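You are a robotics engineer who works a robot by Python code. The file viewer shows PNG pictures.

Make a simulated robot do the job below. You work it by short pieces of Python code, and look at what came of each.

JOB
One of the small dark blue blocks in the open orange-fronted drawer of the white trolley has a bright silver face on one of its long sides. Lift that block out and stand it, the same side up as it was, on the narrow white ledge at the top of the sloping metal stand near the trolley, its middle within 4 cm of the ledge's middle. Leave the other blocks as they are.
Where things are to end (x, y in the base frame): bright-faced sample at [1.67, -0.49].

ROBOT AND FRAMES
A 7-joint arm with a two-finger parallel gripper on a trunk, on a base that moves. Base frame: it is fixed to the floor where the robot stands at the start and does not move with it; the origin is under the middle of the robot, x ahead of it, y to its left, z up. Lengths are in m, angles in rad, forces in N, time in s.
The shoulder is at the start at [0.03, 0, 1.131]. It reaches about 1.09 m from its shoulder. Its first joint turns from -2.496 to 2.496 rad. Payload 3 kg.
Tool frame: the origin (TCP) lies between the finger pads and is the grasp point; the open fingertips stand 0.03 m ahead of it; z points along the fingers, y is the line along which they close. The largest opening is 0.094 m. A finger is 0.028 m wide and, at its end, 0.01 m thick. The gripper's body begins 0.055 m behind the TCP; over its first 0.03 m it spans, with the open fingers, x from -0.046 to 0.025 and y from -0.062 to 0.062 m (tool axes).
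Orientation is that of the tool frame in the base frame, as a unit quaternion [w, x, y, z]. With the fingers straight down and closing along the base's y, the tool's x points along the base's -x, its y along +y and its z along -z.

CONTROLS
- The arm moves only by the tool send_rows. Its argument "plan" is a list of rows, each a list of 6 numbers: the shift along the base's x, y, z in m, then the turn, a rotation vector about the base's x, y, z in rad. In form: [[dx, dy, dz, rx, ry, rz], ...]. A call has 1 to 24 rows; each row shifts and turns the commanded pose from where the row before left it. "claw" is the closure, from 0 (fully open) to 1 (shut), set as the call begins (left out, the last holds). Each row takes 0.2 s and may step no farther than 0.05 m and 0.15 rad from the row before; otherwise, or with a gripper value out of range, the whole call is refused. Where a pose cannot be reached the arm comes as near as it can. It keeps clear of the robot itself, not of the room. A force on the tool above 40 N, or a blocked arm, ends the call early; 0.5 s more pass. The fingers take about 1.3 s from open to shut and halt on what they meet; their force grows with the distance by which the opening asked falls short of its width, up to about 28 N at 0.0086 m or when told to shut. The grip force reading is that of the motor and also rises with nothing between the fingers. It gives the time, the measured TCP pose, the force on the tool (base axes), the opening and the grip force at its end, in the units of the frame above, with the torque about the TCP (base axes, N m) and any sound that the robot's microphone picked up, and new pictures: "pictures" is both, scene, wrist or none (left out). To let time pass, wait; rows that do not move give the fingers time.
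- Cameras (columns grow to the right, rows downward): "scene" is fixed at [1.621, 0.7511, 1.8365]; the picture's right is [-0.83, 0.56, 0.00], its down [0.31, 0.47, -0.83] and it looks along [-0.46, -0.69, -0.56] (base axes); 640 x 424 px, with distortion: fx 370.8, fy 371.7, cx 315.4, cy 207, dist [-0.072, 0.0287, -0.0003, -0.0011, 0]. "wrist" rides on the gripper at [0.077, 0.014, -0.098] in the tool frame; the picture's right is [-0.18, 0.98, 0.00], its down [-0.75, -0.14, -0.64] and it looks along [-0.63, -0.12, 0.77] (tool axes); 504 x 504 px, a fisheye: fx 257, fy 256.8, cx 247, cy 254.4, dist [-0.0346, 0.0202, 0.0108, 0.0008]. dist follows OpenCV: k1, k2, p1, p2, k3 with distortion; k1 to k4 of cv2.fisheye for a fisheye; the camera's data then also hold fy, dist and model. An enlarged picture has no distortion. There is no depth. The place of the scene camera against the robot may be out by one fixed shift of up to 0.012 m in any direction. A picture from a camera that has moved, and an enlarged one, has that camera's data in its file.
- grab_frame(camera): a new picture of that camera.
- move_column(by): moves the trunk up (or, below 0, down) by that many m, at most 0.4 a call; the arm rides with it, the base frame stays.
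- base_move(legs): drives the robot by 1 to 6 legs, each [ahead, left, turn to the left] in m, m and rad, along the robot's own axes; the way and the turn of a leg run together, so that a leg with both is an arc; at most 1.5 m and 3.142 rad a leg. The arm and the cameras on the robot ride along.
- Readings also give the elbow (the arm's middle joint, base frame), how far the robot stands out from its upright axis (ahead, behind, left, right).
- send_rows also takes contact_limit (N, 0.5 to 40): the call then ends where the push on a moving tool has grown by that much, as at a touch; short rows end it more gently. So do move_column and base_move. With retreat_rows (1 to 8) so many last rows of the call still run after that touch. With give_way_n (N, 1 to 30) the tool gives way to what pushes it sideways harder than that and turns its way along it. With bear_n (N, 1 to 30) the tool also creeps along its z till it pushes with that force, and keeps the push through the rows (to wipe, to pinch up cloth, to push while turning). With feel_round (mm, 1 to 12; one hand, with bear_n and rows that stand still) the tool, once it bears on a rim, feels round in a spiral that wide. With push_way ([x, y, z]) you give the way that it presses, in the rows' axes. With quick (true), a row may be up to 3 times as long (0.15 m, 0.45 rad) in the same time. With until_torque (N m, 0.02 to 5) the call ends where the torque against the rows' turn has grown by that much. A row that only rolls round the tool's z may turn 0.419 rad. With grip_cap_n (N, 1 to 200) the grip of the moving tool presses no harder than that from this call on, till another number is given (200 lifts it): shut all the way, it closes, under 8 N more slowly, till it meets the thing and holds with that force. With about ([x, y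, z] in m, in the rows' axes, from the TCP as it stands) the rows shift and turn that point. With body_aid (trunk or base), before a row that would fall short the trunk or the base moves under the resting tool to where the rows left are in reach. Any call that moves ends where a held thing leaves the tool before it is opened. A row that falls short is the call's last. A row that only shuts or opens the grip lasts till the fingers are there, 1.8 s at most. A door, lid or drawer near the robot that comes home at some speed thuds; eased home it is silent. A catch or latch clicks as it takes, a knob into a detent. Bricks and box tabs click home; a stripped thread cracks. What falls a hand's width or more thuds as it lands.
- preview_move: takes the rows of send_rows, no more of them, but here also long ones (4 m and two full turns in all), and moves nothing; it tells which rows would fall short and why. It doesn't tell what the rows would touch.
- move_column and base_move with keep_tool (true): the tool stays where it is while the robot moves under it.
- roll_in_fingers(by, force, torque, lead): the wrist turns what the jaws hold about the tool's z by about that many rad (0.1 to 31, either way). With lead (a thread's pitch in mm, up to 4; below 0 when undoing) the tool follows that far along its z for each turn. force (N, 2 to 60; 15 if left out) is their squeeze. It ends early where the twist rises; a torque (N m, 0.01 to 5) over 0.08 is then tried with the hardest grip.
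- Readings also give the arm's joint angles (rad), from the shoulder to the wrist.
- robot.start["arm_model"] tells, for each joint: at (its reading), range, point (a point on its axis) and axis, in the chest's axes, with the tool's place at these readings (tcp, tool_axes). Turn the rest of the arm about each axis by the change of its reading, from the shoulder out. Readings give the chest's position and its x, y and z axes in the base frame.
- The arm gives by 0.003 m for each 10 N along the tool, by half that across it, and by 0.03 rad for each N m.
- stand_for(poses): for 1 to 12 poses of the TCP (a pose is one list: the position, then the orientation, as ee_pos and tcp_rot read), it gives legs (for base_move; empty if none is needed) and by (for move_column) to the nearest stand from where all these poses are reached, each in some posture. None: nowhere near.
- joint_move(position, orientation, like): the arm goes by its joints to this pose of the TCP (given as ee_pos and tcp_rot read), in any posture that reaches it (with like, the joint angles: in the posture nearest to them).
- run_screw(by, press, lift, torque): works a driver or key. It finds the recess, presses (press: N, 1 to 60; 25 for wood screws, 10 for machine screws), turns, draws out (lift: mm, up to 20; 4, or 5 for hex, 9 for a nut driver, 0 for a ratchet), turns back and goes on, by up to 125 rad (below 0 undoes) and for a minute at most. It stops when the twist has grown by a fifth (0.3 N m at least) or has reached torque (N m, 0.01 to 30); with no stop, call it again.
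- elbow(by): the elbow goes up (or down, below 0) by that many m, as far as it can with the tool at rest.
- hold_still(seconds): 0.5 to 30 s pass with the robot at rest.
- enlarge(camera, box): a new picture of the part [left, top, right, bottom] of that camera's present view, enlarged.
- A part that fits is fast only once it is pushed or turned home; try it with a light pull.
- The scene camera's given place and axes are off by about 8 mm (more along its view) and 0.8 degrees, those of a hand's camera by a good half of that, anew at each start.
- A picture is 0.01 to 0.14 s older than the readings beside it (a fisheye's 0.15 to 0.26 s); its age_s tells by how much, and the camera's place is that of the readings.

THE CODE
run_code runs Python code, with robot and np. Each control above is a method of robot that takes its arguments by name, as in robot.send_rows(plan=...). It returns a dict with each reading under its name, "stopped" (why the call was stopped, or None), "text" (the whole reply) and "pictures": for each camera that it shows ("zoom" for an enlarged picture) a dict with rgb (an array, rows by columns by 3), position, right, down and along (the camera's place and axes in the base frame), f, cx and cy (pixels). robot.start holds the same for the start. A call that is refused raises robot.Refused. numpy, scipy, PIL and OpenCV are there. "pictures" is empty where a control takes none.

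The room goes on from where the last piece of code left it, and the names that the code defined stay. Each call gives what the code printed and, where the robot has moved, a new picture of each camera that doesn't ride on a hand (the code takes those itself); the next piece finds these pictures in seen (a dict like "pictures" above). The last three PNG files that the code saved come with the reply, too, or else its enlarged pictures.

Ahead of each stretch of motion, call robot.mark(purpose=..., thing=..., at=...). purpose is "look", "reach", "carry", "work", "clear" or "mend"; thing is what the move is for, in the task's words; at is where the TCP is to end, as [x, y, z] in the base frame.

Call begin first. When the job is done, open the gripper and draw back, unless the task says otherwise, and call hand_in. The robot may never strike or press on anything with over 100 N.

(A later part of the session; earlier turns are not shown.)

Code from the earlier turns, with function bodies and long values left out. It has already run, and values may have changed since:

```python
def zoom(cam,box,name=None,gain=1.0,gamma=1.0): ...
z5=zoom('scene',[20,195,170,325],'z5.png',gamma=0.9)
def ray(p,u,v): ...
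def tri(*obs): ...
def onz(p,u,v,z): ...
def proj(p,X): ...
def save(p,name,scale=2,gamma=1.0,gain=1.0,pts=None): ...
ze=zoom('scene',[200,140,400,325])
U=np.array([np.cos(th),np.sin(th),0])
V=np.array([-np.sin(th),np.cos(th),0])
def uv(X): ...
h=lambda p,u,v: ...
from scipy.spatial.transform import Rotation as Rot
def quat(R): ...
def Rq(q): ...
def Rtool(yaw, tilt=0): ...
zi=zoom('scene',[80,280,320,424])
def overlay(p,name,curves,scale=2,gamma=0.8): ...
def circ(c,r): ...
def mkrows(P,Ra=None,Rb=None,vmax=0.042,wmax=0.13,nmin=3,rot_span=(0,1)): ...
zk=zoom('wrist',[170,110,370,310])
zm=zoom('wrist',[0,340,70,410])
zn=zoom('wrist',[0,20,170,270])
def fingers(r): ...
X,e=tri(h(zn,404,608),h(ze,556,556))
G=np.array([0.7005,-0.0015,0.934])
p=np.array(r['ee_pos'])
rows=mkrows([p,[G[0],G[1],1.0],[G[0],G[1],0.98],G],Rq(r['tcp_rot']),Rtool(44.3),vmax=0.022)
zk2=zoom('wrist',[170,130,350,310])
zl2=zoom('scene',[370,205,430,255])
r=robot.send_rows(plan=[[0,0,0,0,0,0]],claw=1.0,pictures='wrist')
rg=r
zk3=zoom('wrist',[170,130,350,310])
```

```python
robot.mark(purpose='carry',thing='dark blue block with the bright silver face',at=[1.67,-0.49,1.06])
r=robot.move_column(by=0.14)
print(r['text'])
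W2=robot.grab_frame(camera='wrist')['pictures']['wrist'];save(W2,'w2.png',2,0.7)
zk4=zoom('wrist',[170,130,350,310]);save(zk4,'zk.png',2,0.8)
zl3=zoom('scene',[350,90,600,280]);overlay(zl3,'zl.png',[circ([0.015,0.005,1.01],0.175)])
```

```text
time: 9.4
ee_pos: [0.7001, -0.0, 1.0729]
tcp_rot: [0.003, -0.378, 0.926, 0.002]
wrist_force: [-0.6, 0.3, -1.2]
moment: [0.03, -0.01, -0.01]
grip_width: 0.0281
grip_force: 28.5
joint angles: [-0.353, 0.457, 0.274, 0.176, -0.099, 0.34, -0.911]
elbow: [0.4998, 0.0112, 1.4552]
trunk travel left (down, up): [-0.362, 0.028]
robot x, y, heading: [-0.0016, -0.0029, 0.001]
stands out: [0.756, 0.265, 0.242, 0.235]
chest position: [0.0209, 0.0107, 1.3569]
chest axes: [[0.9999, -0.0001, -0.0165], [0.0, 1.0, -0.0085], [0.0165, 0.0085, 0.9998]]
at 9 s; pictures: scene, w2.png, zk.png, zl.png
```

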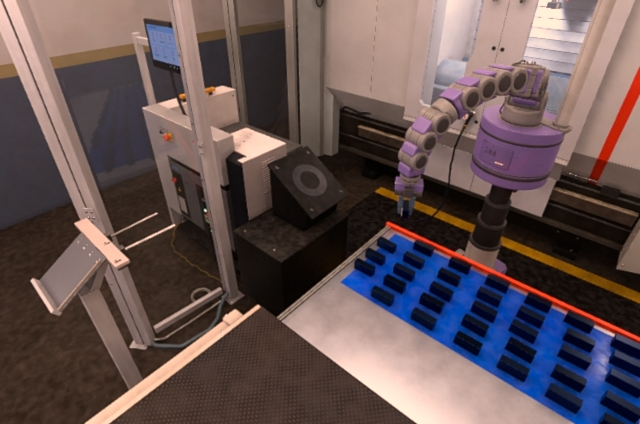

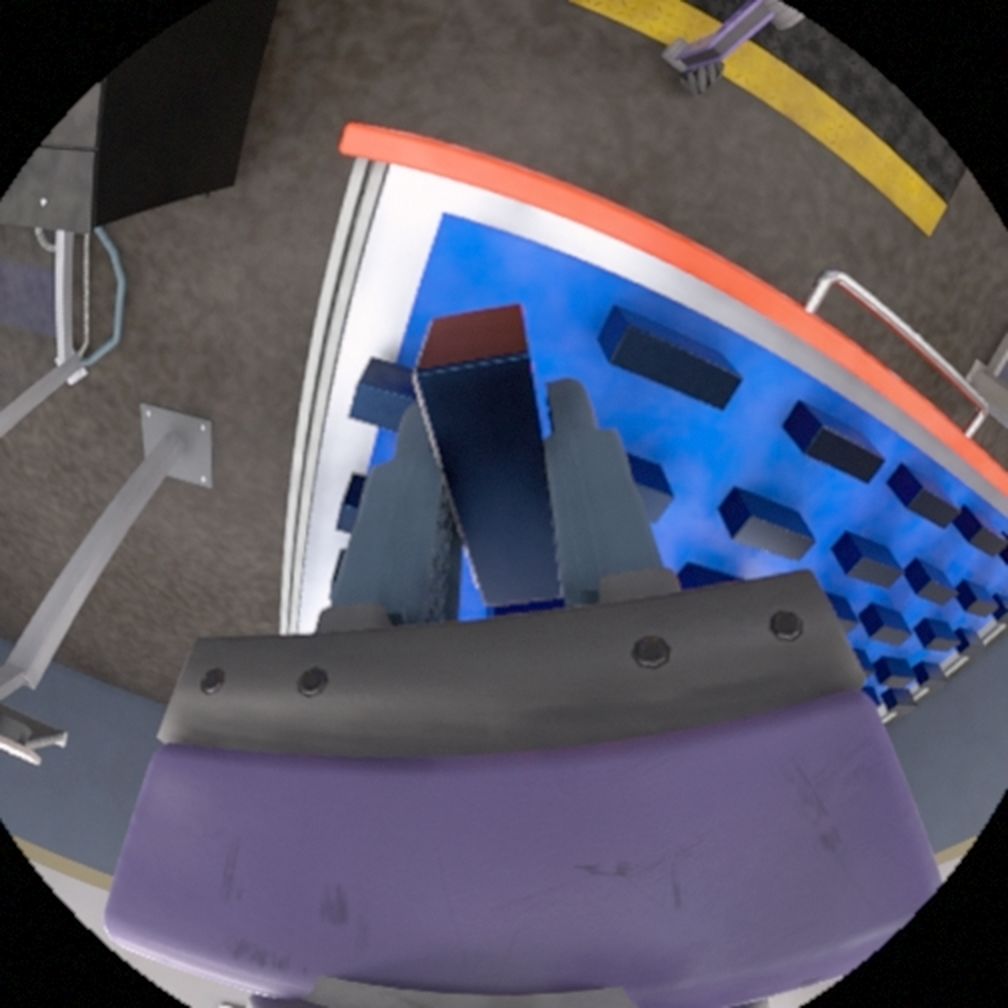

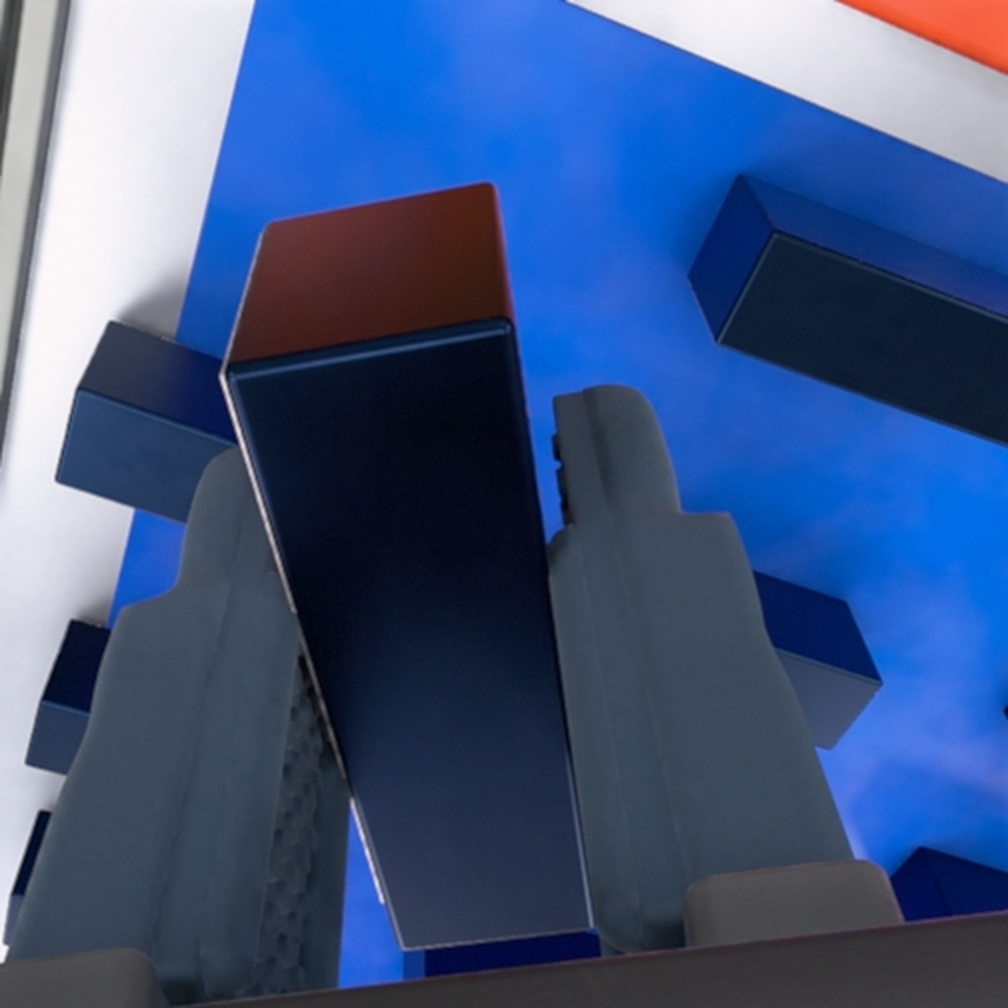

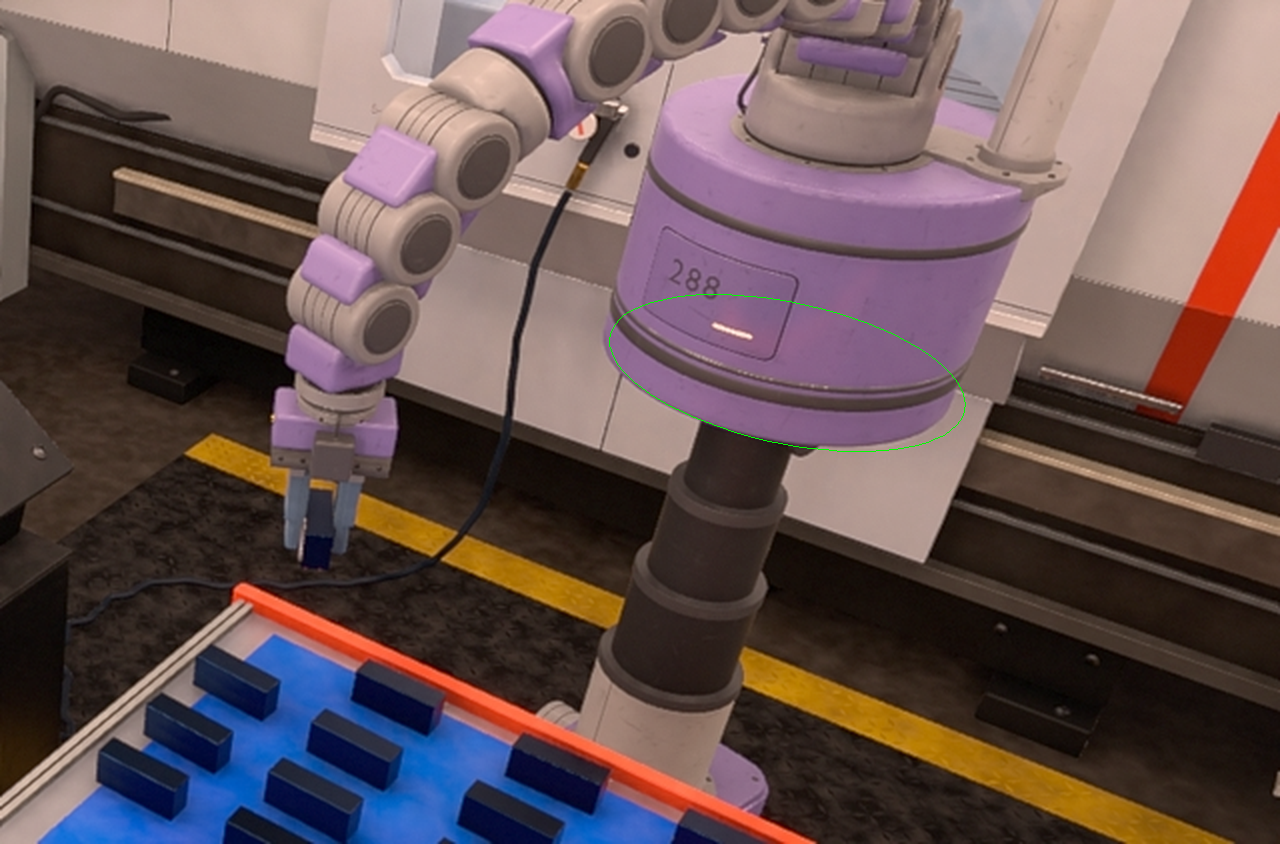

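```python
def leg(pose,target):
    x,y,a=pose;tx,ty,ta=target
    d=np.array([[np.cos(a),np.sin(a)],[-np.sin(a),np.cos(a)]])@np.array([tx-x,ty-y]);t=ta-a
    if abs(t)>1e-6:
        M=np.array([[np.sin(t),-(1-np.cos(t))],[1-np.cos(t),np.sin(t)]])/t;d=np.linalg.solve(M,d)
    return [round(float(d[0]),4),round(float(d[1]),4),round(float(t),4)]
T1=0.33*U-0.428*V
L=leg(r['robot x, y, heading'],[T1[0],T1[1],np.radians(14.2)]);print(T1,L)
robot.mark(purpose='carry',thing='dark blue block with the bright silver face',at=[1.67,-0.49,1.06])
r=robot.base_move(legs=[L])
print(r['text']);print(uv(r['robot x, y, heading']))
W3=robot.grab_frame(camera='wrist')['pictures']['wrist'];save(W3,'w3.png',2,0.7)
zo=zoom('scene',[170,60,520,380]);save(zo,'zo.png',2,0.6)
```

```text
[ 0.4267 -0.3317  0.    ] [0.3851, -0.3804, 0.2468]
time: 12.9
ee_pos: [1.1093, -0.1582, 1.0756]
tcp_rot: [0.003, -0.49, 0.872, 0.004]
wrist_force: [0.5, -1.0, -1.1]
moment: [0.02, -0.01, -0.01]
grip_width: 0.0281
grip_force: 28.5
joint angles: [-0.363, 0.454, 0.272, 0.18, -0.112, 0.339, -0.89]
elbow: [0.9086, -0.1907, 1.4605]
trunk travel left (down, up): [-0.36, 0.03]
robot x, y, heading: [0.4299, -0.3315, 0.253]
stands out: [0.756, 0.295, 0.27, 0.271]
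chest position: [0.4528, -0.3222, 1.3566]
chest axes: [[0.9698, 0.2435, -0.0171], [-0.2435, 0.9699, -0.0008], [0.0164, 0.005, 0.9999]]
[ 0.3332 -0.4286  0.253 ]
at 13 s; pictures: scene, w3.png, zo.png
```

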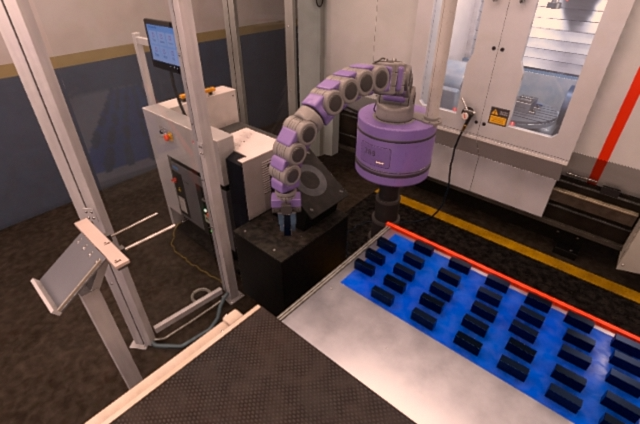

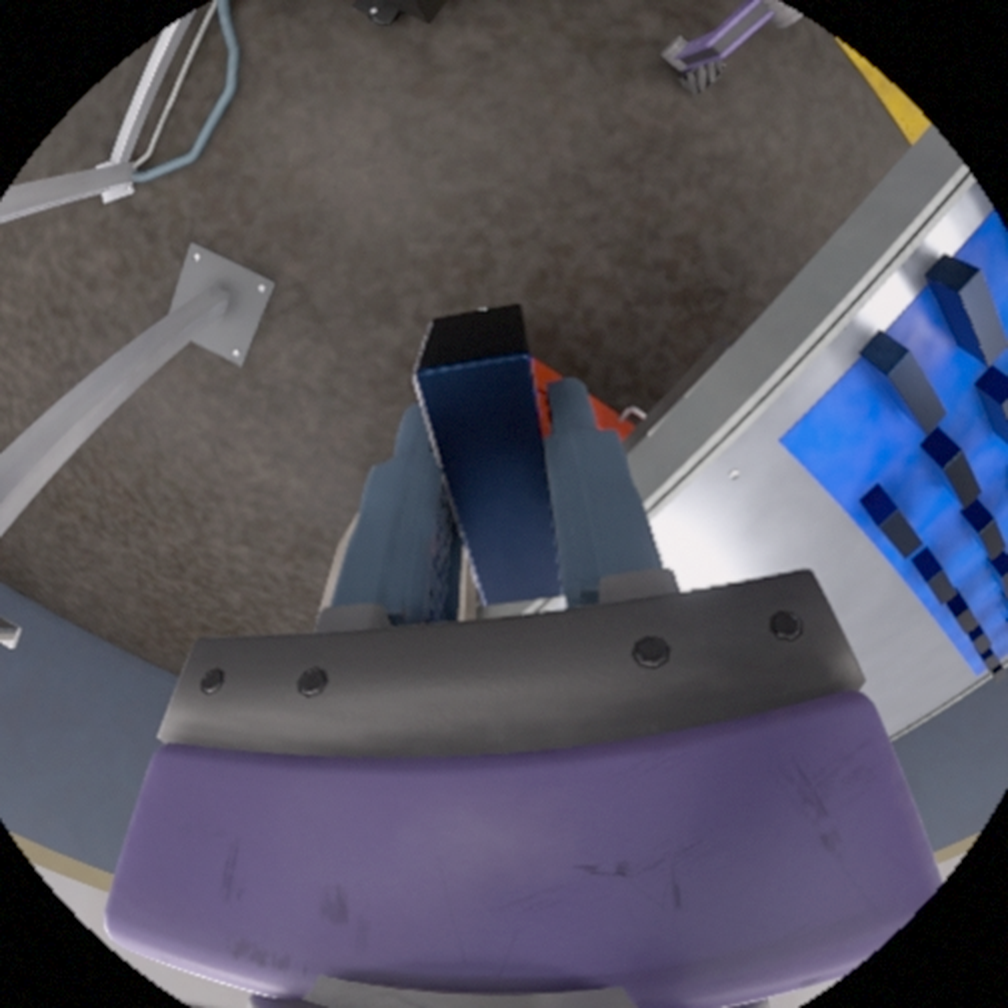

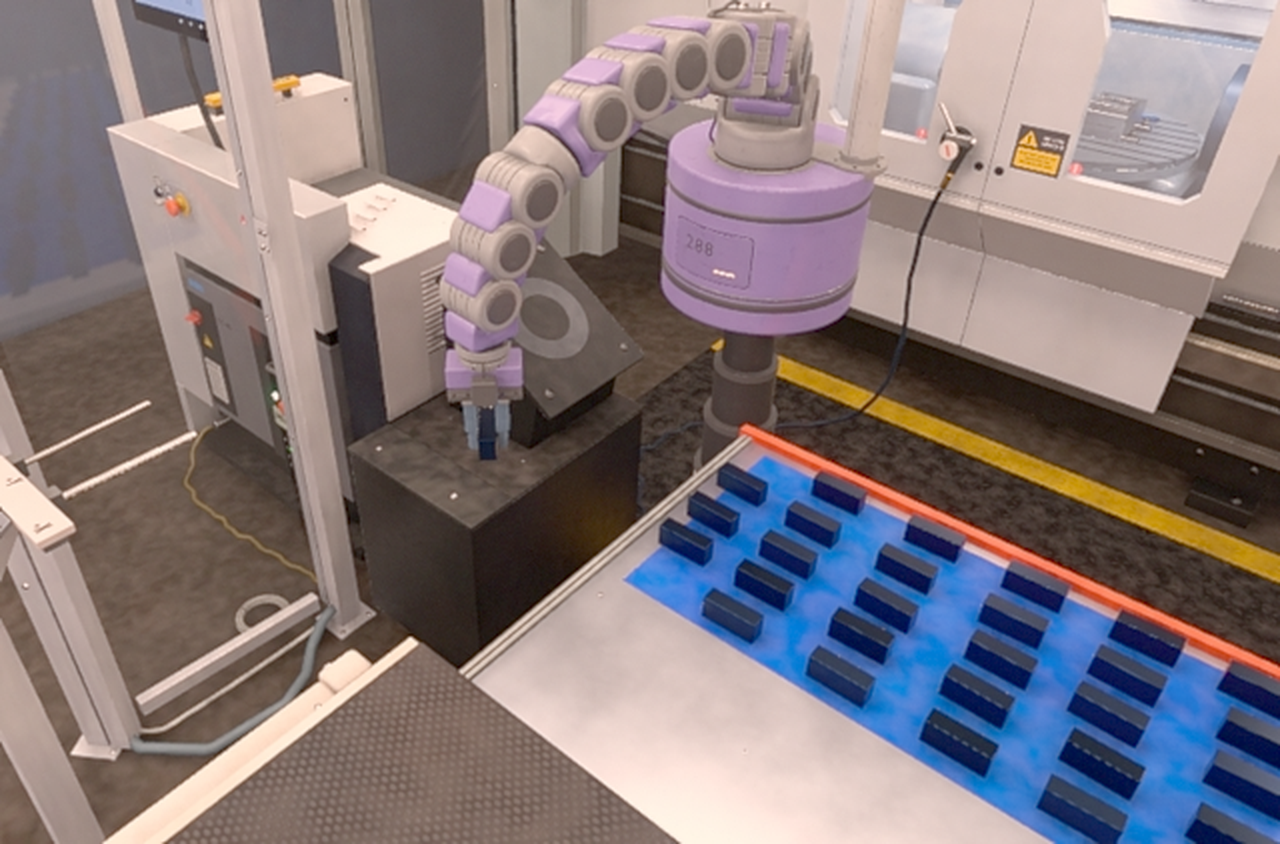

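```python
zp=zoom('wrist',[150,150,340,340]);save(zp,'zp.png',2,0.6)
zq=zoom('scene',[190,285,300,360]);save(zq,'zq.png',2,0.9)
zr=zoom('wrist',[150,0,420,150]);save(zr,'zr.png',2,0.6)
for a in [(535,358),(620,415),(633,410),(428,22),(380,24),(700,88)]: print(a,[uv(onz(*h(W3,*a),z)) for z in (0.03,0.1,0.3)])
for z in (0.92,0.95,0.98): print(z,[uv(onz(*h(zi,*a),z)) for a in [(958,172),(840,196),(775,245),(0,835)]])
```

```text
(535, 358) [array([ 1.326 , -0.1182,  0.03  ]), array([ 1.3041, -0.14  ,  0.1   ]), array([ 1.2416, -0.2023,  0.3   ])]
(620, 415) [array([1.3288, 0.1586, 0.03  ]), array([1.3068, 0.1198, 0.1   ]), array([1.2438, 0.009 , 0.3   ])]
(633, 410) [array([1.2969, 0.1772, 0.03  ]), array([1.2768, 0.1373, 0.1   ]), array([1.2194, 0.0232, 0.3   ])]
(428, 22) [array([ 0.7923, -0.7448,  0.03  ]), array([ 0.8031, -0.7282,  0.1   ]), array([ 0.8341, -0.6808,  0.3   ])]
(380, 24) [array([ 0.8414, -0.8283,  0.03  ]), array([ 0.8492, -0.8066,  0.1   ]), array([ 0.8716, -0.7446,  0.3   ])]
(700, 88) [array([ 0.5725, -0.2159,  0.03  ]), array([ 0.5968, -0.2317,  0.1   ]), array([ 0.6663, -0.2769,  0.3   ])]
0.92 [array([ 1.2839, -0.3455,  0.92  ]), array([ 1.344 , -0.3849,  0.92  ]), array([ 1.3926, -0.3843,  0.92  ]), array([ 1.8238, -0.3766,  0.92  ])]
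0.95 [array([ 1.2994, -0.3237,  0.95  ]), array([ 1.3575, -0.3618,  0.95  ]), array([ 1.4046, -0.3612,  0.95  ]), array([ 1.8216, -0.3537,  0.95  ])]
0.98 [array([ 1.3149, -0.3019,  0.98  ]), array([ 1.3711, -0.3387,  0.98  ]), array([ 1.4165, -0.3381,  0.98  ]), array([ 1.8195, -0.3309,  0.98  ])]
at 13 s; pictures: zp.png, zq.png, zr.png
```

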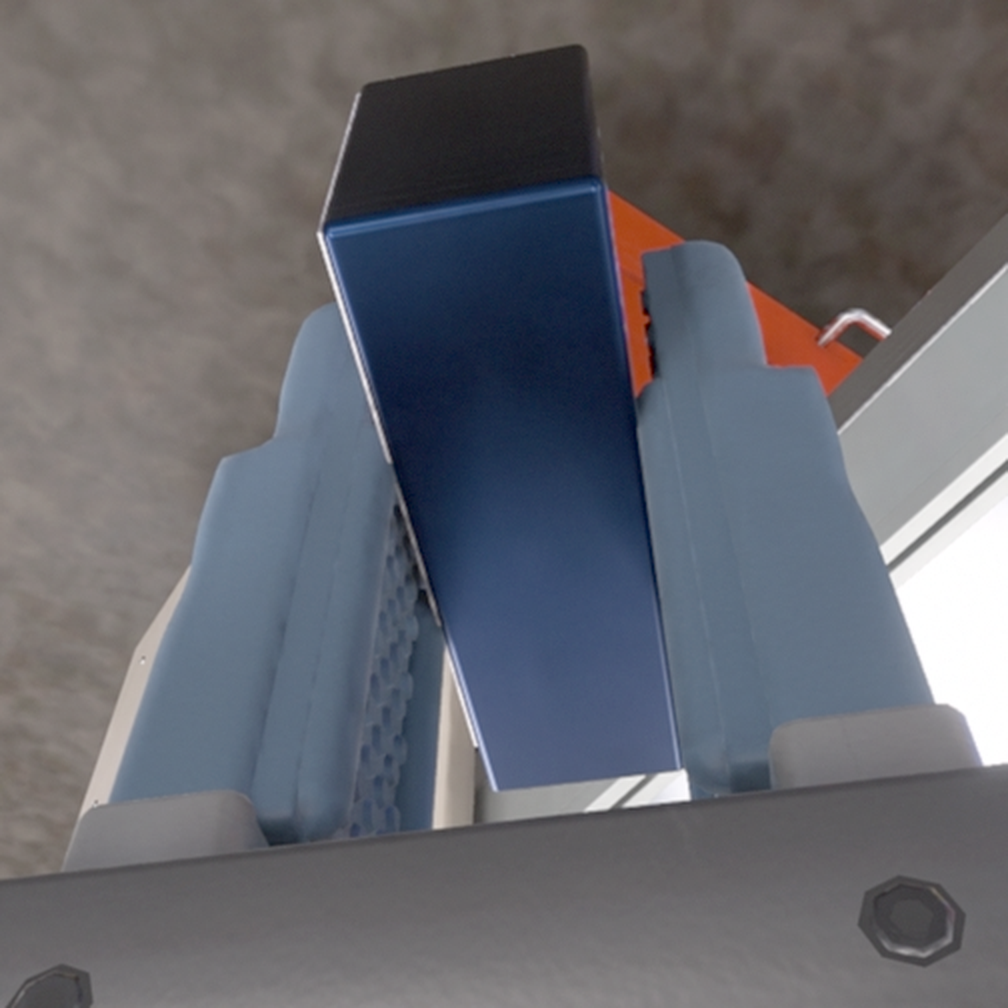

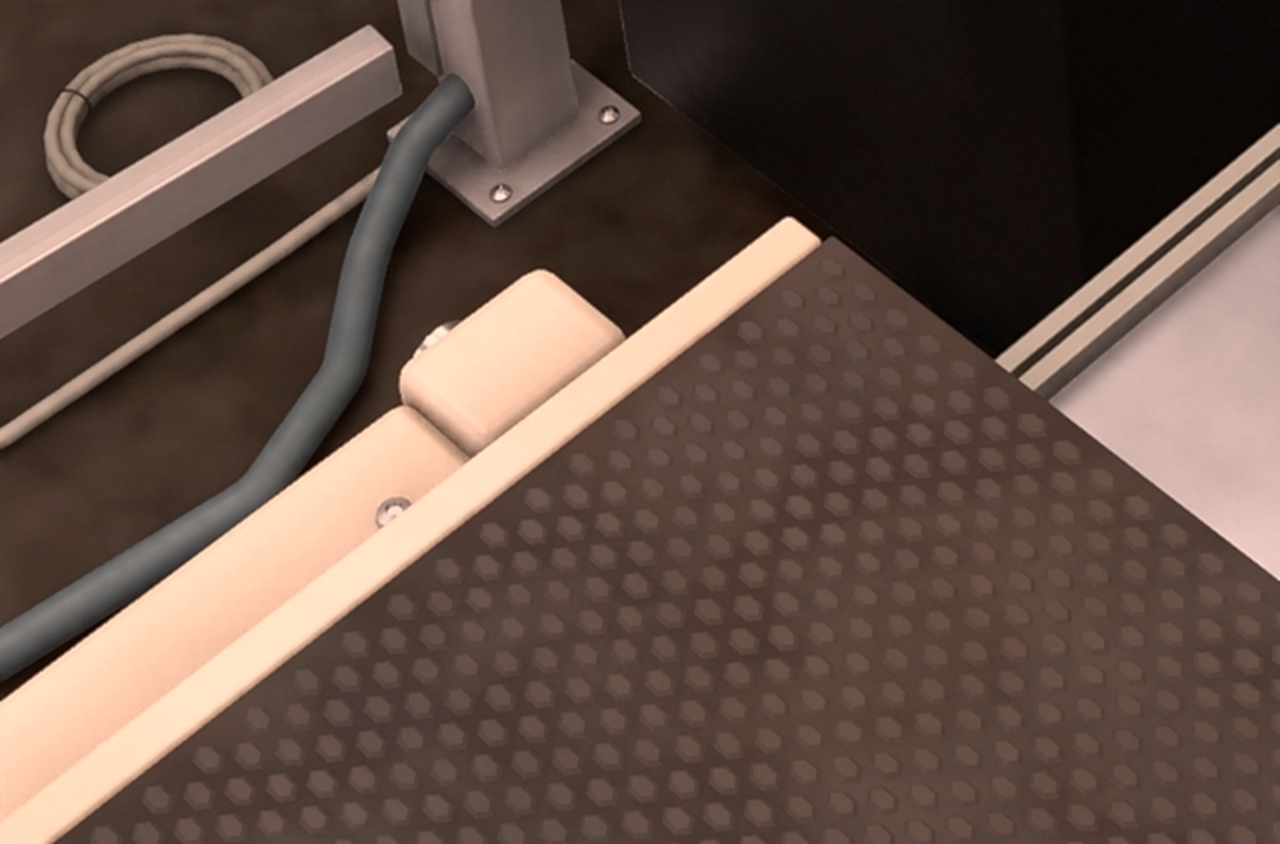

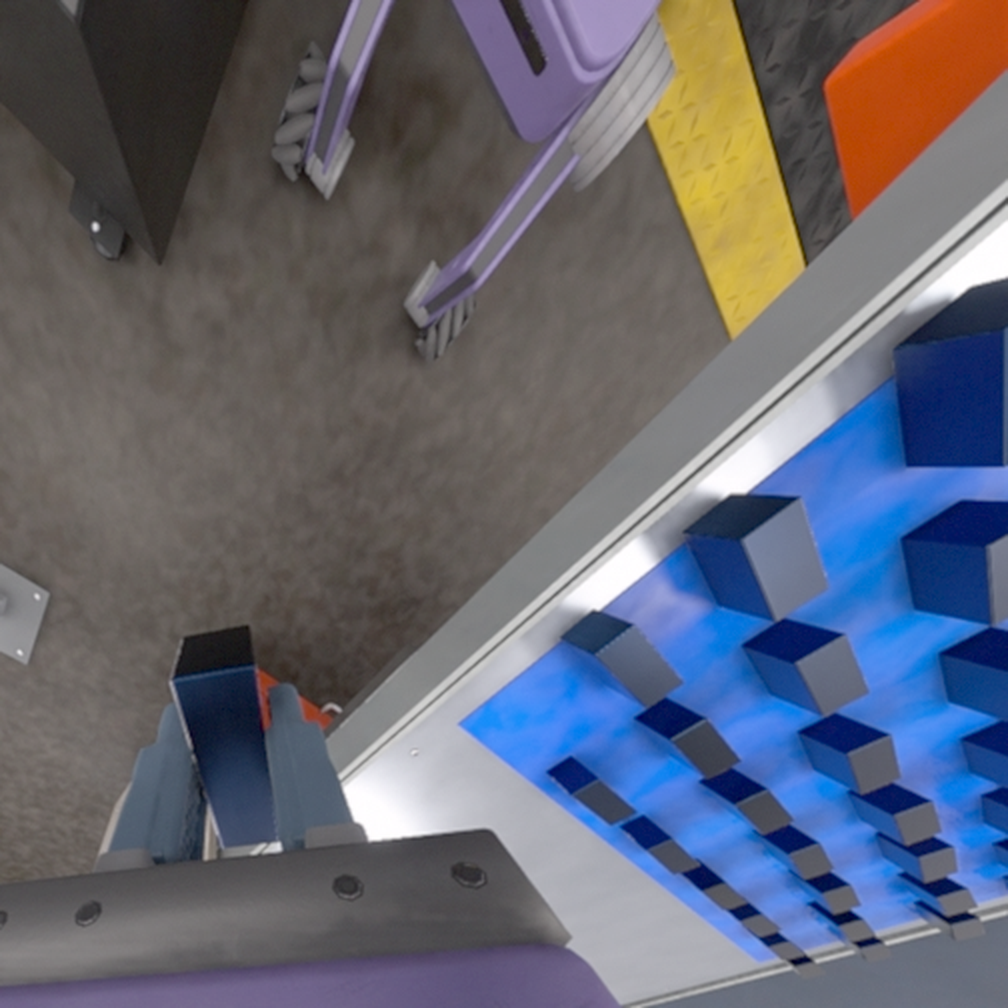

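```python
for a in [(162,263),(272,155),(294,181),(425,361),(472,310)]: print(a,uv(onz(*h(zr,*a),0.04)))
for a in [(340,780),(1006,185)]: print('drawer side',uv(onz(*h(zr,*a),0.905)))
T2=0.925*U-0.442*V
cur=np.array(r['robot x, y, heading'][:2]+[0]);sh=T2-cur
p=np.array(r['ee_pos']);Rc=Rq(r['tcp_rot'])
for tgt in ([1.67,-0.49],[1.69,-0.495],[1.70,-0.50]):
    e=np.array(tgt+[1.12])-sh
    rows=mkrows([p,(p+e)/2+[0,0,0.06],e],Rc,Rtool(104.3))
    print(tgt,len(rows),robot.preview_move(plan=rows+[[0,0,-0.035,0,0,0]]*2)['text'])
```

```text
(162, 263) [ 0.7914 -0.7366  0.04  ]
(272, 155) [ 0.5944 -0.6323  0.04  ]
(294, 181) [ 0.5924 -0.5864  0.04  ]
(425, 361) [ 0.5997 -0.2283  0.04  ]
(472, 310) [ 0.5067 -0.2074  0.04  ]
drawer side [ 1.0999 -0.2582  0.905 ]
drawer side [ 0.7218 -0.2596  0.905 ]
[1.67, -0.49] 14 every row is in reach
[1.69, -0.495] 14 every row is in reach
[1.7, -0.5] 14 would fall short: row 16 (row 16: the arm can't take that pose from this posture; short by 0.035 m and 0.0 rad; the last pose is in reach with the trunk moved by -0.05 m; with body_aid the robot looks for a place from which the rows are in reach)
at 13 s; pictures: scene
```

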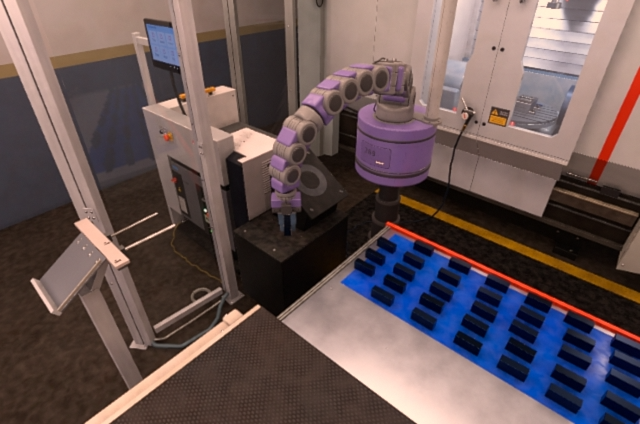

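```python
T2=0.93*U-0.452*V
L=leg(r['robot x, y, heading'],[T2[0],T2[1],r['robot x, y, heading'][2]]);print(T2,L)
robot.mark(purpose='carry',thing='dark blue block with the bright silver face',at=[1.67,-0.49,1.06])
r=robot.base_move(legs=[L])
print(r['text']);print(uv(r['robot x, y, heading']))
W4=robot.grab_frame(camera='wrist')['pictures']['wrist'];save(W4,'w4.png',2,0.8)
zs=zoom('scene',[10,170,190,330]);overlay(zs,'zs.png',fingers(r))
```

```text
[ 1.0135 -0.2047  0.    ] [0.5968, -0.0234, 0.0]
time: 16.5
ee_pos: [1.6912, -0.0351, 1.0726]
tcp_rot: [0.006, -0.491, 0.871, 0.005]
wrist_force: [-1.0, 0.3, -1.2]
moment: [0.01, 0.01, 0.01]
grip_width: 0.0281
grip_force: 27.8
joint angles: [-0.349, 0.478, 0.251, 0.148, -0.056, 0.361, -0.909]
elbow: [1.5007, -0.0672, 1.4443]
trunk travel left (down, up): [-0.36, 0.03]
robot x, y, heading: [1.0107, -0.2079, 0.246]
stands out: [0.754, 0.294, 0.27, 0.271]
chest position: [1.0191, -0.2044, 1.3525]
chest axes: [[0.9709, 0.2393, -0.0039], [-0.2393, 0.9709, -0.0009], [0.0036, 0.0018, 1.0]]
[ 0.9265 -0.4543  0.246 ]
at 17 s; pictures: scene, w4.png, zs.png
```

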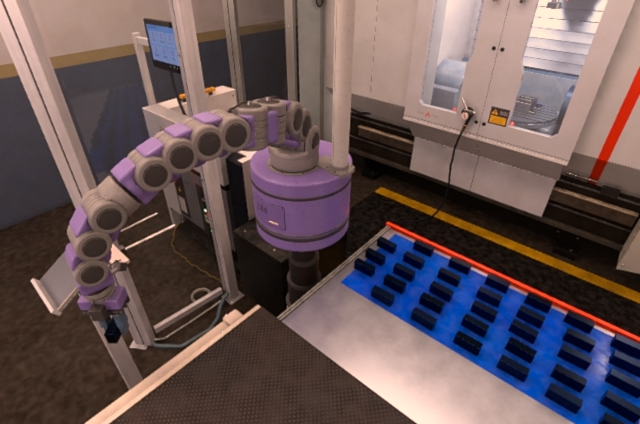

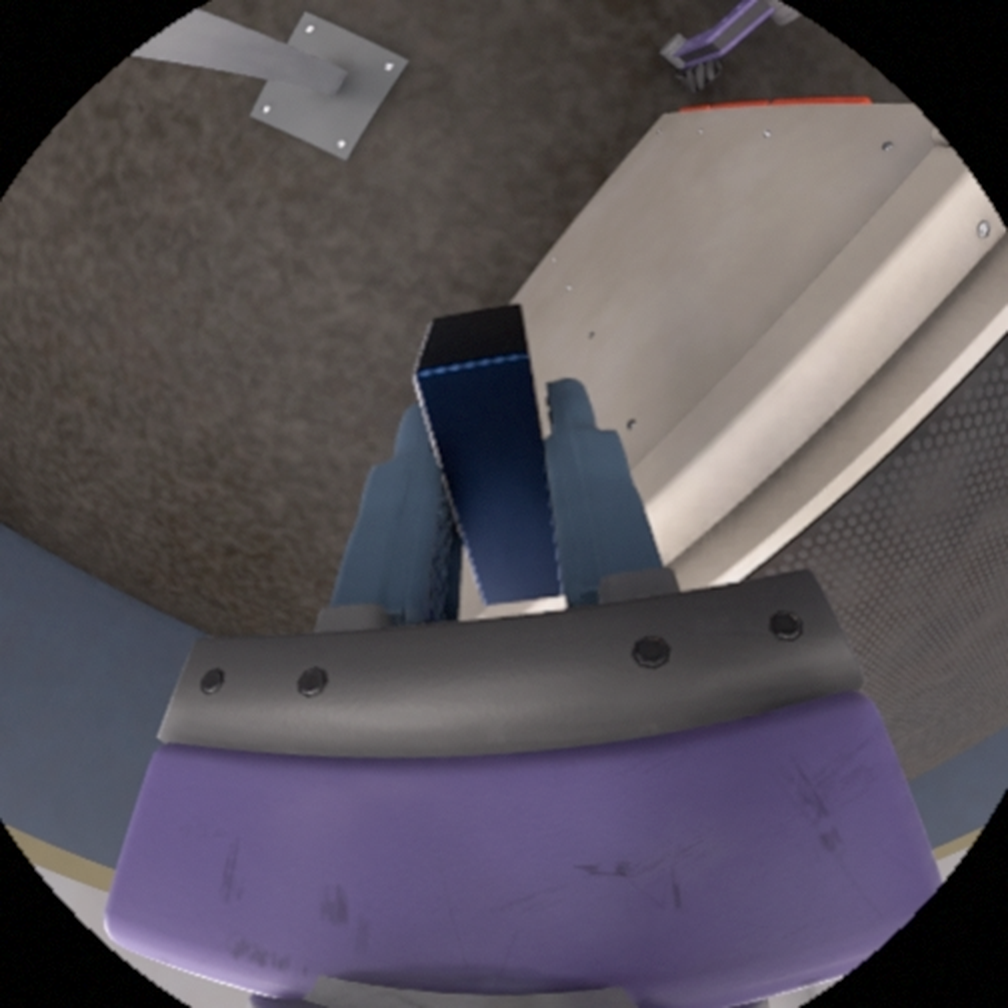

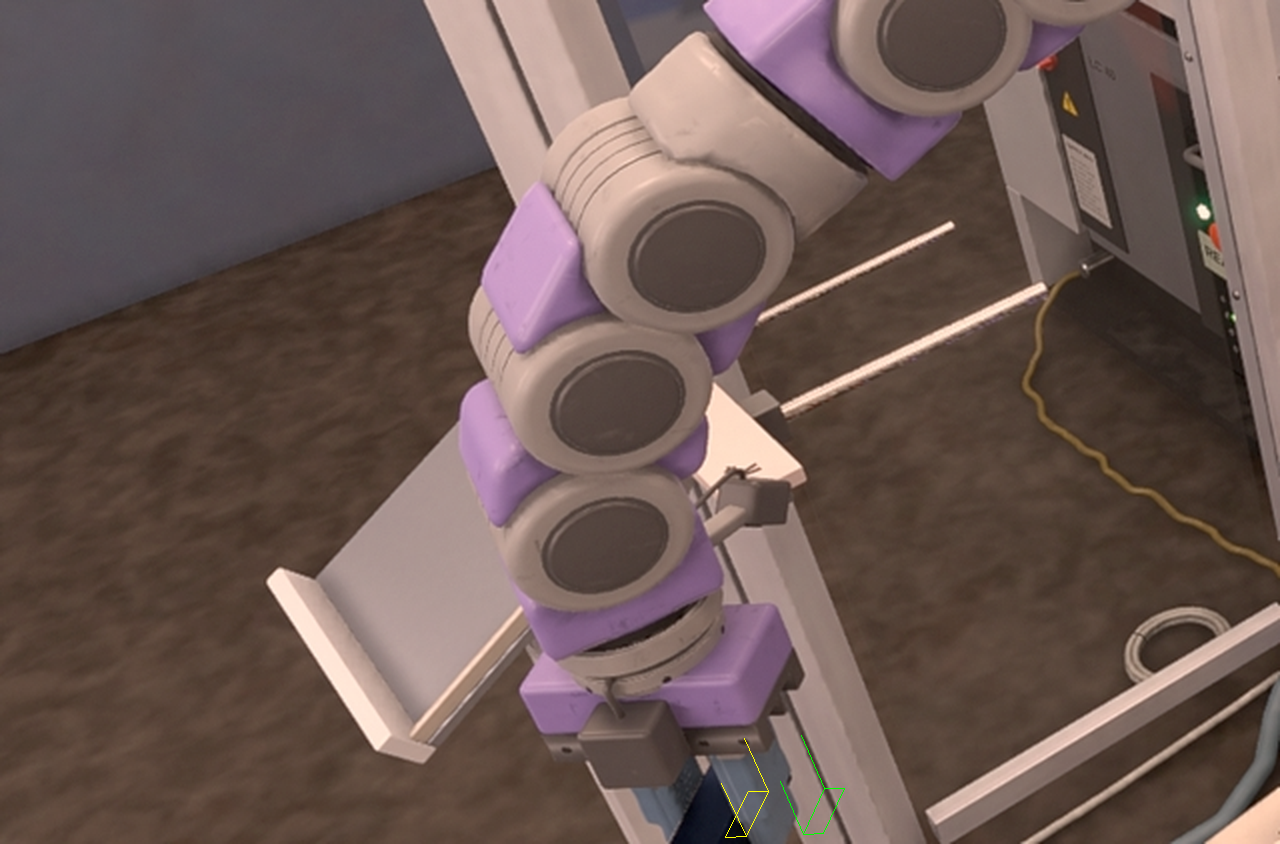

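```python
Rg=Rq(rg['tcp_rot'])
def yaw_of(R): return np.degrees(np.arctan2(-R[1,0],-R[0,0]))
def Rplace(yaw): return Rot.from_euler('z',yaw-yaw_of(Rg),degrees=True).as_matrix()@Rg
p=np.array(r['ee_pos']);e=np.array([1.668,-0.488,1.11])
rows=mkrows([p,[1.69,-0.2,1.15],[1.672,-0.46,1.16],e],Rq(r['tcp_rot']),Rplace(104.2))
pv=robot.preview_move(plan=rows+[[0,0,-0.035,0,0,0]]*2)['text'];print(pv)
if 'every row' in pv:
    robot.mark(purpose='carry',thing='dark blue block with the bright silver face',at=[1.67,-0.49,1.06])
    r=robot.send_rows(plan=rows,pictures='wrist')
    print(r['text']);r5=r
    W5=r['pictures']['wrist'];save(W5,'w5.png',2,0.9)
    zt=zoom('wrist',[150,50,370,310]);save(zt,'zt.png',2,1.0)
    zu=zoom('scene',[40,170,170,280]);overlay(zu,'zu.png',fingers(r))
```

```text
every row is in reach
time: 20.7
ee_pos: [1.6663, -0.4859, 1.1117]
tcp_rot: [0.0, 0.789, -0.614, -0.004]
wrist_force: [0.3, -0.1, -2.8]
moment: [0.0, 0.0, -0.01]
grip_width: 0.0281
grip_force: 27.9
joint angles: [0.274, 0.49, 0.278, 0.089, -0.052, 0.435, -2.389]
elbow: [1.4927, -0.3739, 1.4494]
joints allow a turn about the tool's z of: [5.411, -0.698]
trunk travel left (down, up): [-0.36, 0.03]
robot x, y, heading: [1.0105, -0.2079, 0.246]
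stands out: [0.636, 0.294, 0.27, 0.532]
chest position: [1.018, -0.208, 1.3528]
chest axes: [[0.9709, 0.2393, -0.0031], [-0.2393, 0.9709, 0.0023], [0.0035, -0.0015, 1.0]]
at 21 s; pictures: scene, w5.png, zt.png, zu.png
```

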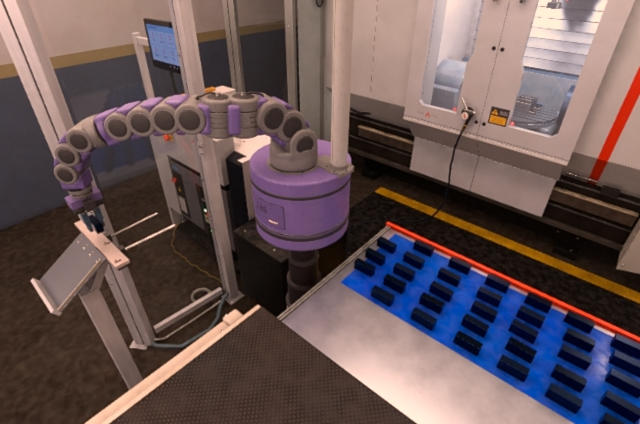

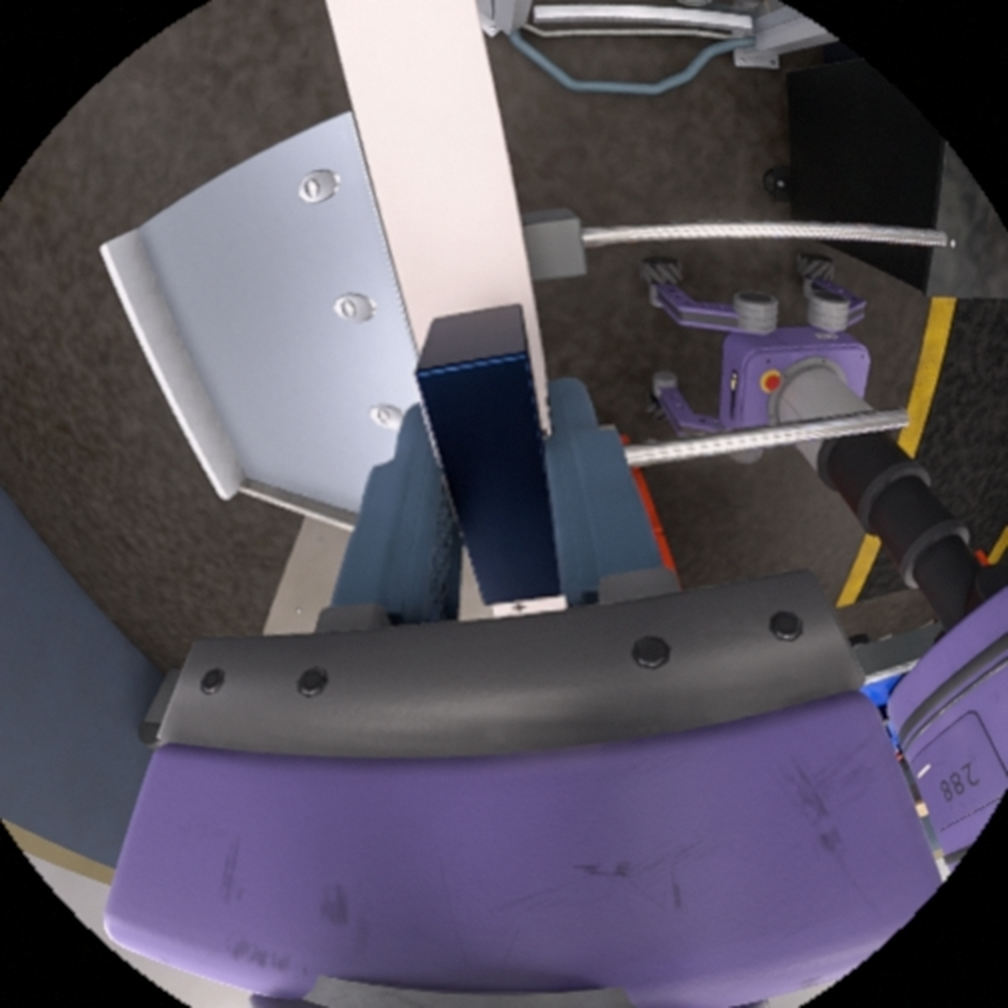

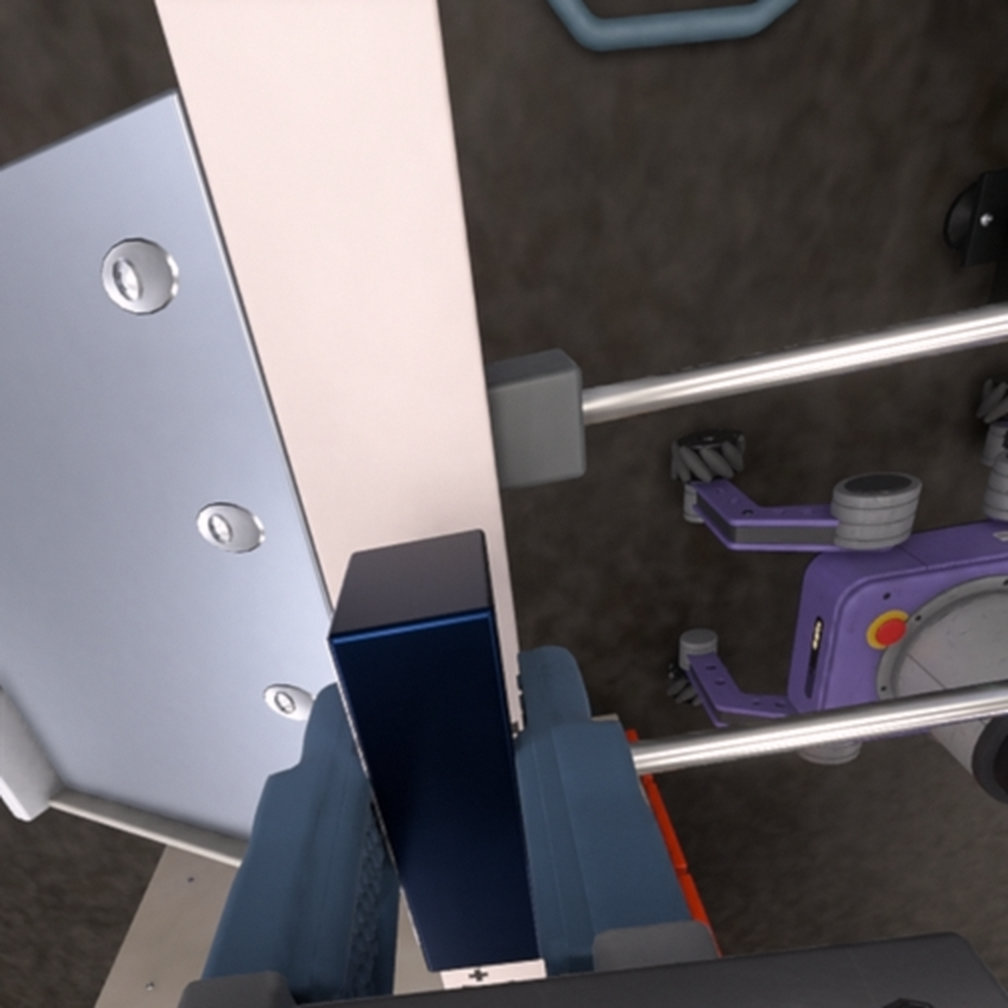

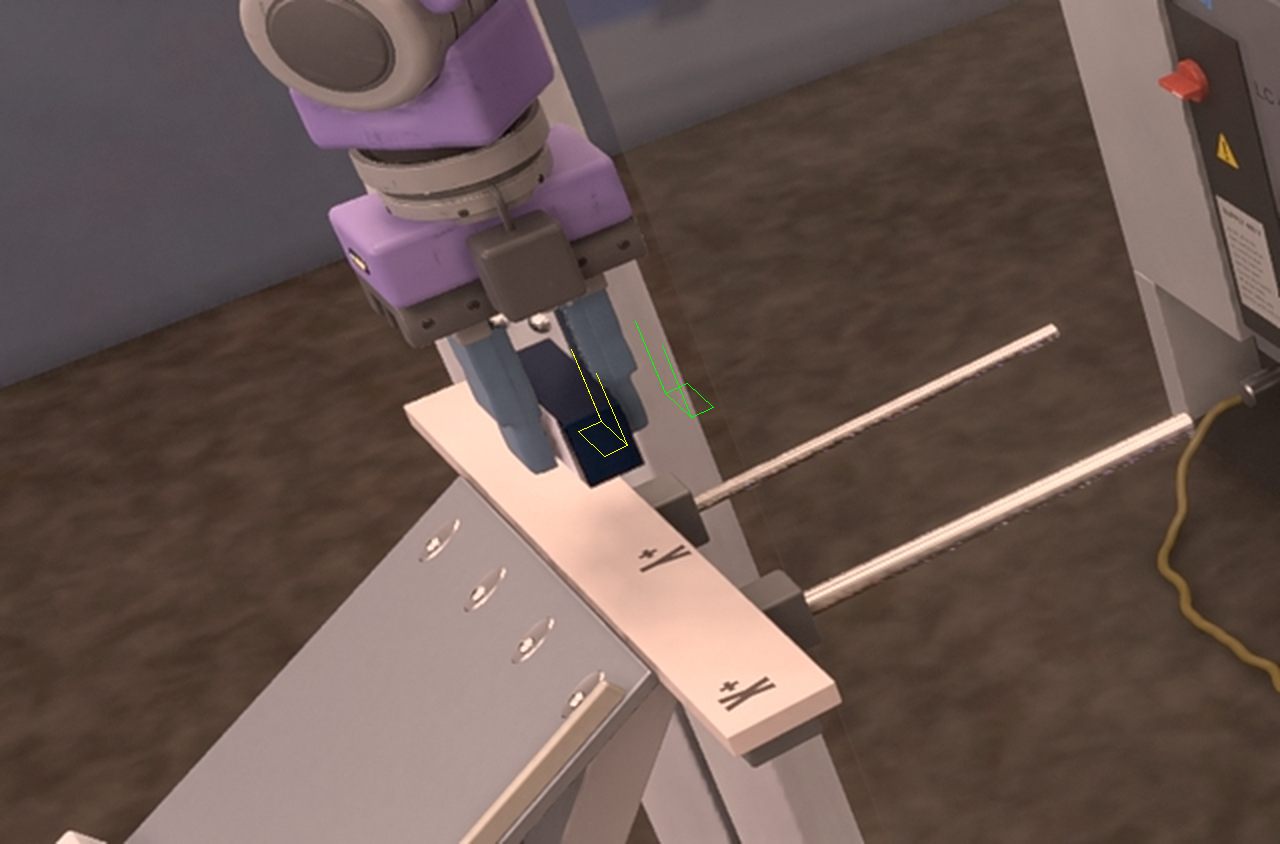

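```python
Rc=Rq(r['tcp_rot']);p=np.array(r['ee_pos'])
# block corners in the tool frame, as the hand camera sees them
pg=np.array(rg['ee_pos'])
bt=np.array([Rg.T@(onz(*h(zk3,*a),0.932)-pg) for a in [(226,371),(513,317),(595,926),(400,950)]]);print('block top in tool frame',bt,bt.mean(0))
for z in (0.893,0.896,0.899): print(z,[Rg.T@(onz(*h(zk3,*a),z)-pg) for a in [(265,222),(495,181)]])
def corrected(pic,Rk):
    q=dict(pic)
    for k in('right','down','along'): q[k]=Rk@np.array(pic[k])
    return q
Xs=[p+Rc@np.array(c) for c in [(-.038,-.0125,.038),(-.038,.0125,.038),(-.038,-.0125,.003),(-.038,.0125,.003)]]
px=[(591,487),(644,463),(565,428),(618,404)]
a=np.mean([ray(*h(zu,*q))[1] for q in px],0);b=np.mean(Xs,0)-zu['position'];a/=np.linalg.norm(a);b/=np.linalg.norm(b)
Rk=Rot.from_rotvec(np.cross(a,b)).as_matrix();zuc=corrected(zu,Rk)
print((proj(zuc,np.array(Xs))+.25)*2)
for n,a,b in [('plus',(728,686),(478,974)),('screw1',(433,543),(126,277)),('screw2',(479,592),(219,527)),('screw3',(527,643),(284,701)),('lug',(671,472),(565,350))]:
    print(n,tri(h(zuc,*a),h(zt,*b)))
for z in (1.01,1.02,1.03):
    c=np.array([onz(*h(zuc,*q),z) for q in [(404,406),(835,682),(728,739)]])
    print(z,'scene mid',(c[0]+c[1])/2,'tool',Rc.T@((c[0]+c[1])/2-p),'width',np.linalg.norm(c[1]-c[2]))
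    print('   wrist edges',[ (Rc.T@(onz(*h(zt,*q),z)-p))[:2] for q in [(155,0),(330,605),(441,972),(438,0),(519,640),(544,962)]])
```

```text
block top in tool frame [[ 0.0345 -0.0094  0.0024]
 [ 0.0347  0.0153  0.0025]
 [-0.0438  0.0143  0.003 ]
 [-0.0438 -0.0101  0.003 ]] [-0.0046  0.0025  0.0027]
0.893 [array([ 0.0341, -0.01  ,  0.0414]), array([0.0337, 0.0154, 0.0415])]
0.896 [array([ 0.035 , -0.0095,  0.0384]), array([0.0346, 0.0154, 0.0385])]
0.899 [array([ 0.0359, -0.0089,  0.0354]), array([0.0355, 0.0154, 0.0355])]
[[588.6355 490.2939]
 [646.6033 464.0422]
 [561.6489 426.5834]
 [620.9024 400.7309]]
plus (array([ 1.6436, -0.3387,  1.0272]), [0.001, 0.001])
screw1 (array([ 1.7402, -0.5511,  1.0051]), [0.001, 0.001])
screw2 (array([ 1.7269, -0.4983,  1.006 ]), [0.0007, 0.0007])
screw3 (array([ 1.7136, -0.446 ,  1.007 ]), [0.0004, 0.0004])
lug (array([ 1.6394, -0.5441,  1.0068]), [0.0014, 0.0014])
1.01 scene mid [ 1.6717 -0.5044  1.01  ] tool [ 0.0199 -0.0011  0.1016] width 0.04707613927485373
   wrist edges [array([ 0.1185, -0.0316]), array([ 0.0025, -0.0325]), array([-0.1649, -0.0318]), array([0.109 , 0.0193]), array([-0.0182,  0.0194]), array([-0.1667,  0.0128])]
1.02 scene mid [ 1.6711 -0.4893  1.02  ] tool [ 0.005  -0.0042  0.0917] width 0.04650655501260488
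   wrist edges [array([ 0.1164, -0.0293]), array([ 0.0063, -0.0302]), array([-0.1528, -0.0295]), array([0.1074, 0.019 ]), array([-0.0134,  0.0191]), array([-0.1545,  0.0129])]
1.03 scene mid [ 1.6704 -0.4741  1.03  ] tool [-0.0099 -0.0073  0.0817] width 0.04593697075035618
   wrist edges [array([ 0.1143, -0.027 ]), array([ 0.01  , -0.0278]), array([-0.1406, -0.0271]), array([0.1058, 0.0188]), array([-0.0086,  0.0189]), array([-0.1422,  0.013 ])]
at 21 s; pictures: none, as the robot has not moved
```

```python
e=np.array([1.6738,-0.4875,1.074])
robot.mark(purpose='carry',thing='dark blue block with the bright silver face',at=[1.6738,-0.4875,1.061])
rows=mkrows([p,[e[0],e[1],1.095],e],Rc,Rplace(104.2),vmax=0.014)
r=robot.send_rows(plan=rows,pictures='wrist');print(r['text'])
zv=zoom('wrist',[150,50,370,310]);save(zv,'zt.png',2,1.0)
zw=zoom('scene',[60,190,150,275]);save(zw,'zu.png',2,0.9)
```

```text
time: 22.2
ee_pos: [1.6738, -0.4879, 1.0733]
tcp_rot: [-0.003, 0.789, -0.614, -0.002]
wrist_force: [0.1, 1.2, -1.8]
moment: [0.0, 0.01, -0.02]
grip_width: 0.0281
grip_force: 28.1
joint angles: [0.304, 0.529, 0.255, 0.066, 0.017, 0.431, -2.396]
elbow: [1.4999, -0.377, 1.4121]
joints allow a turn about the tool's z of: [5.411, -0.698]
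trunk travel left (down, up): [-0.36, 0.03]
robot x, y, heading: [1.0105, -0.208, 0.246]
stands out: [0.64, 0.294, 0.27, 0.536]
chest position: [1.0179, -0.2081, 1.3528]
chest axes: [[0.9709, 0.2393, -0.003], [-0.2393, 0.9709, 0.0023], [0.0034, -0.0016, 1.0]]
at 22 s; pictures: scene, zt.png, zu.png
```

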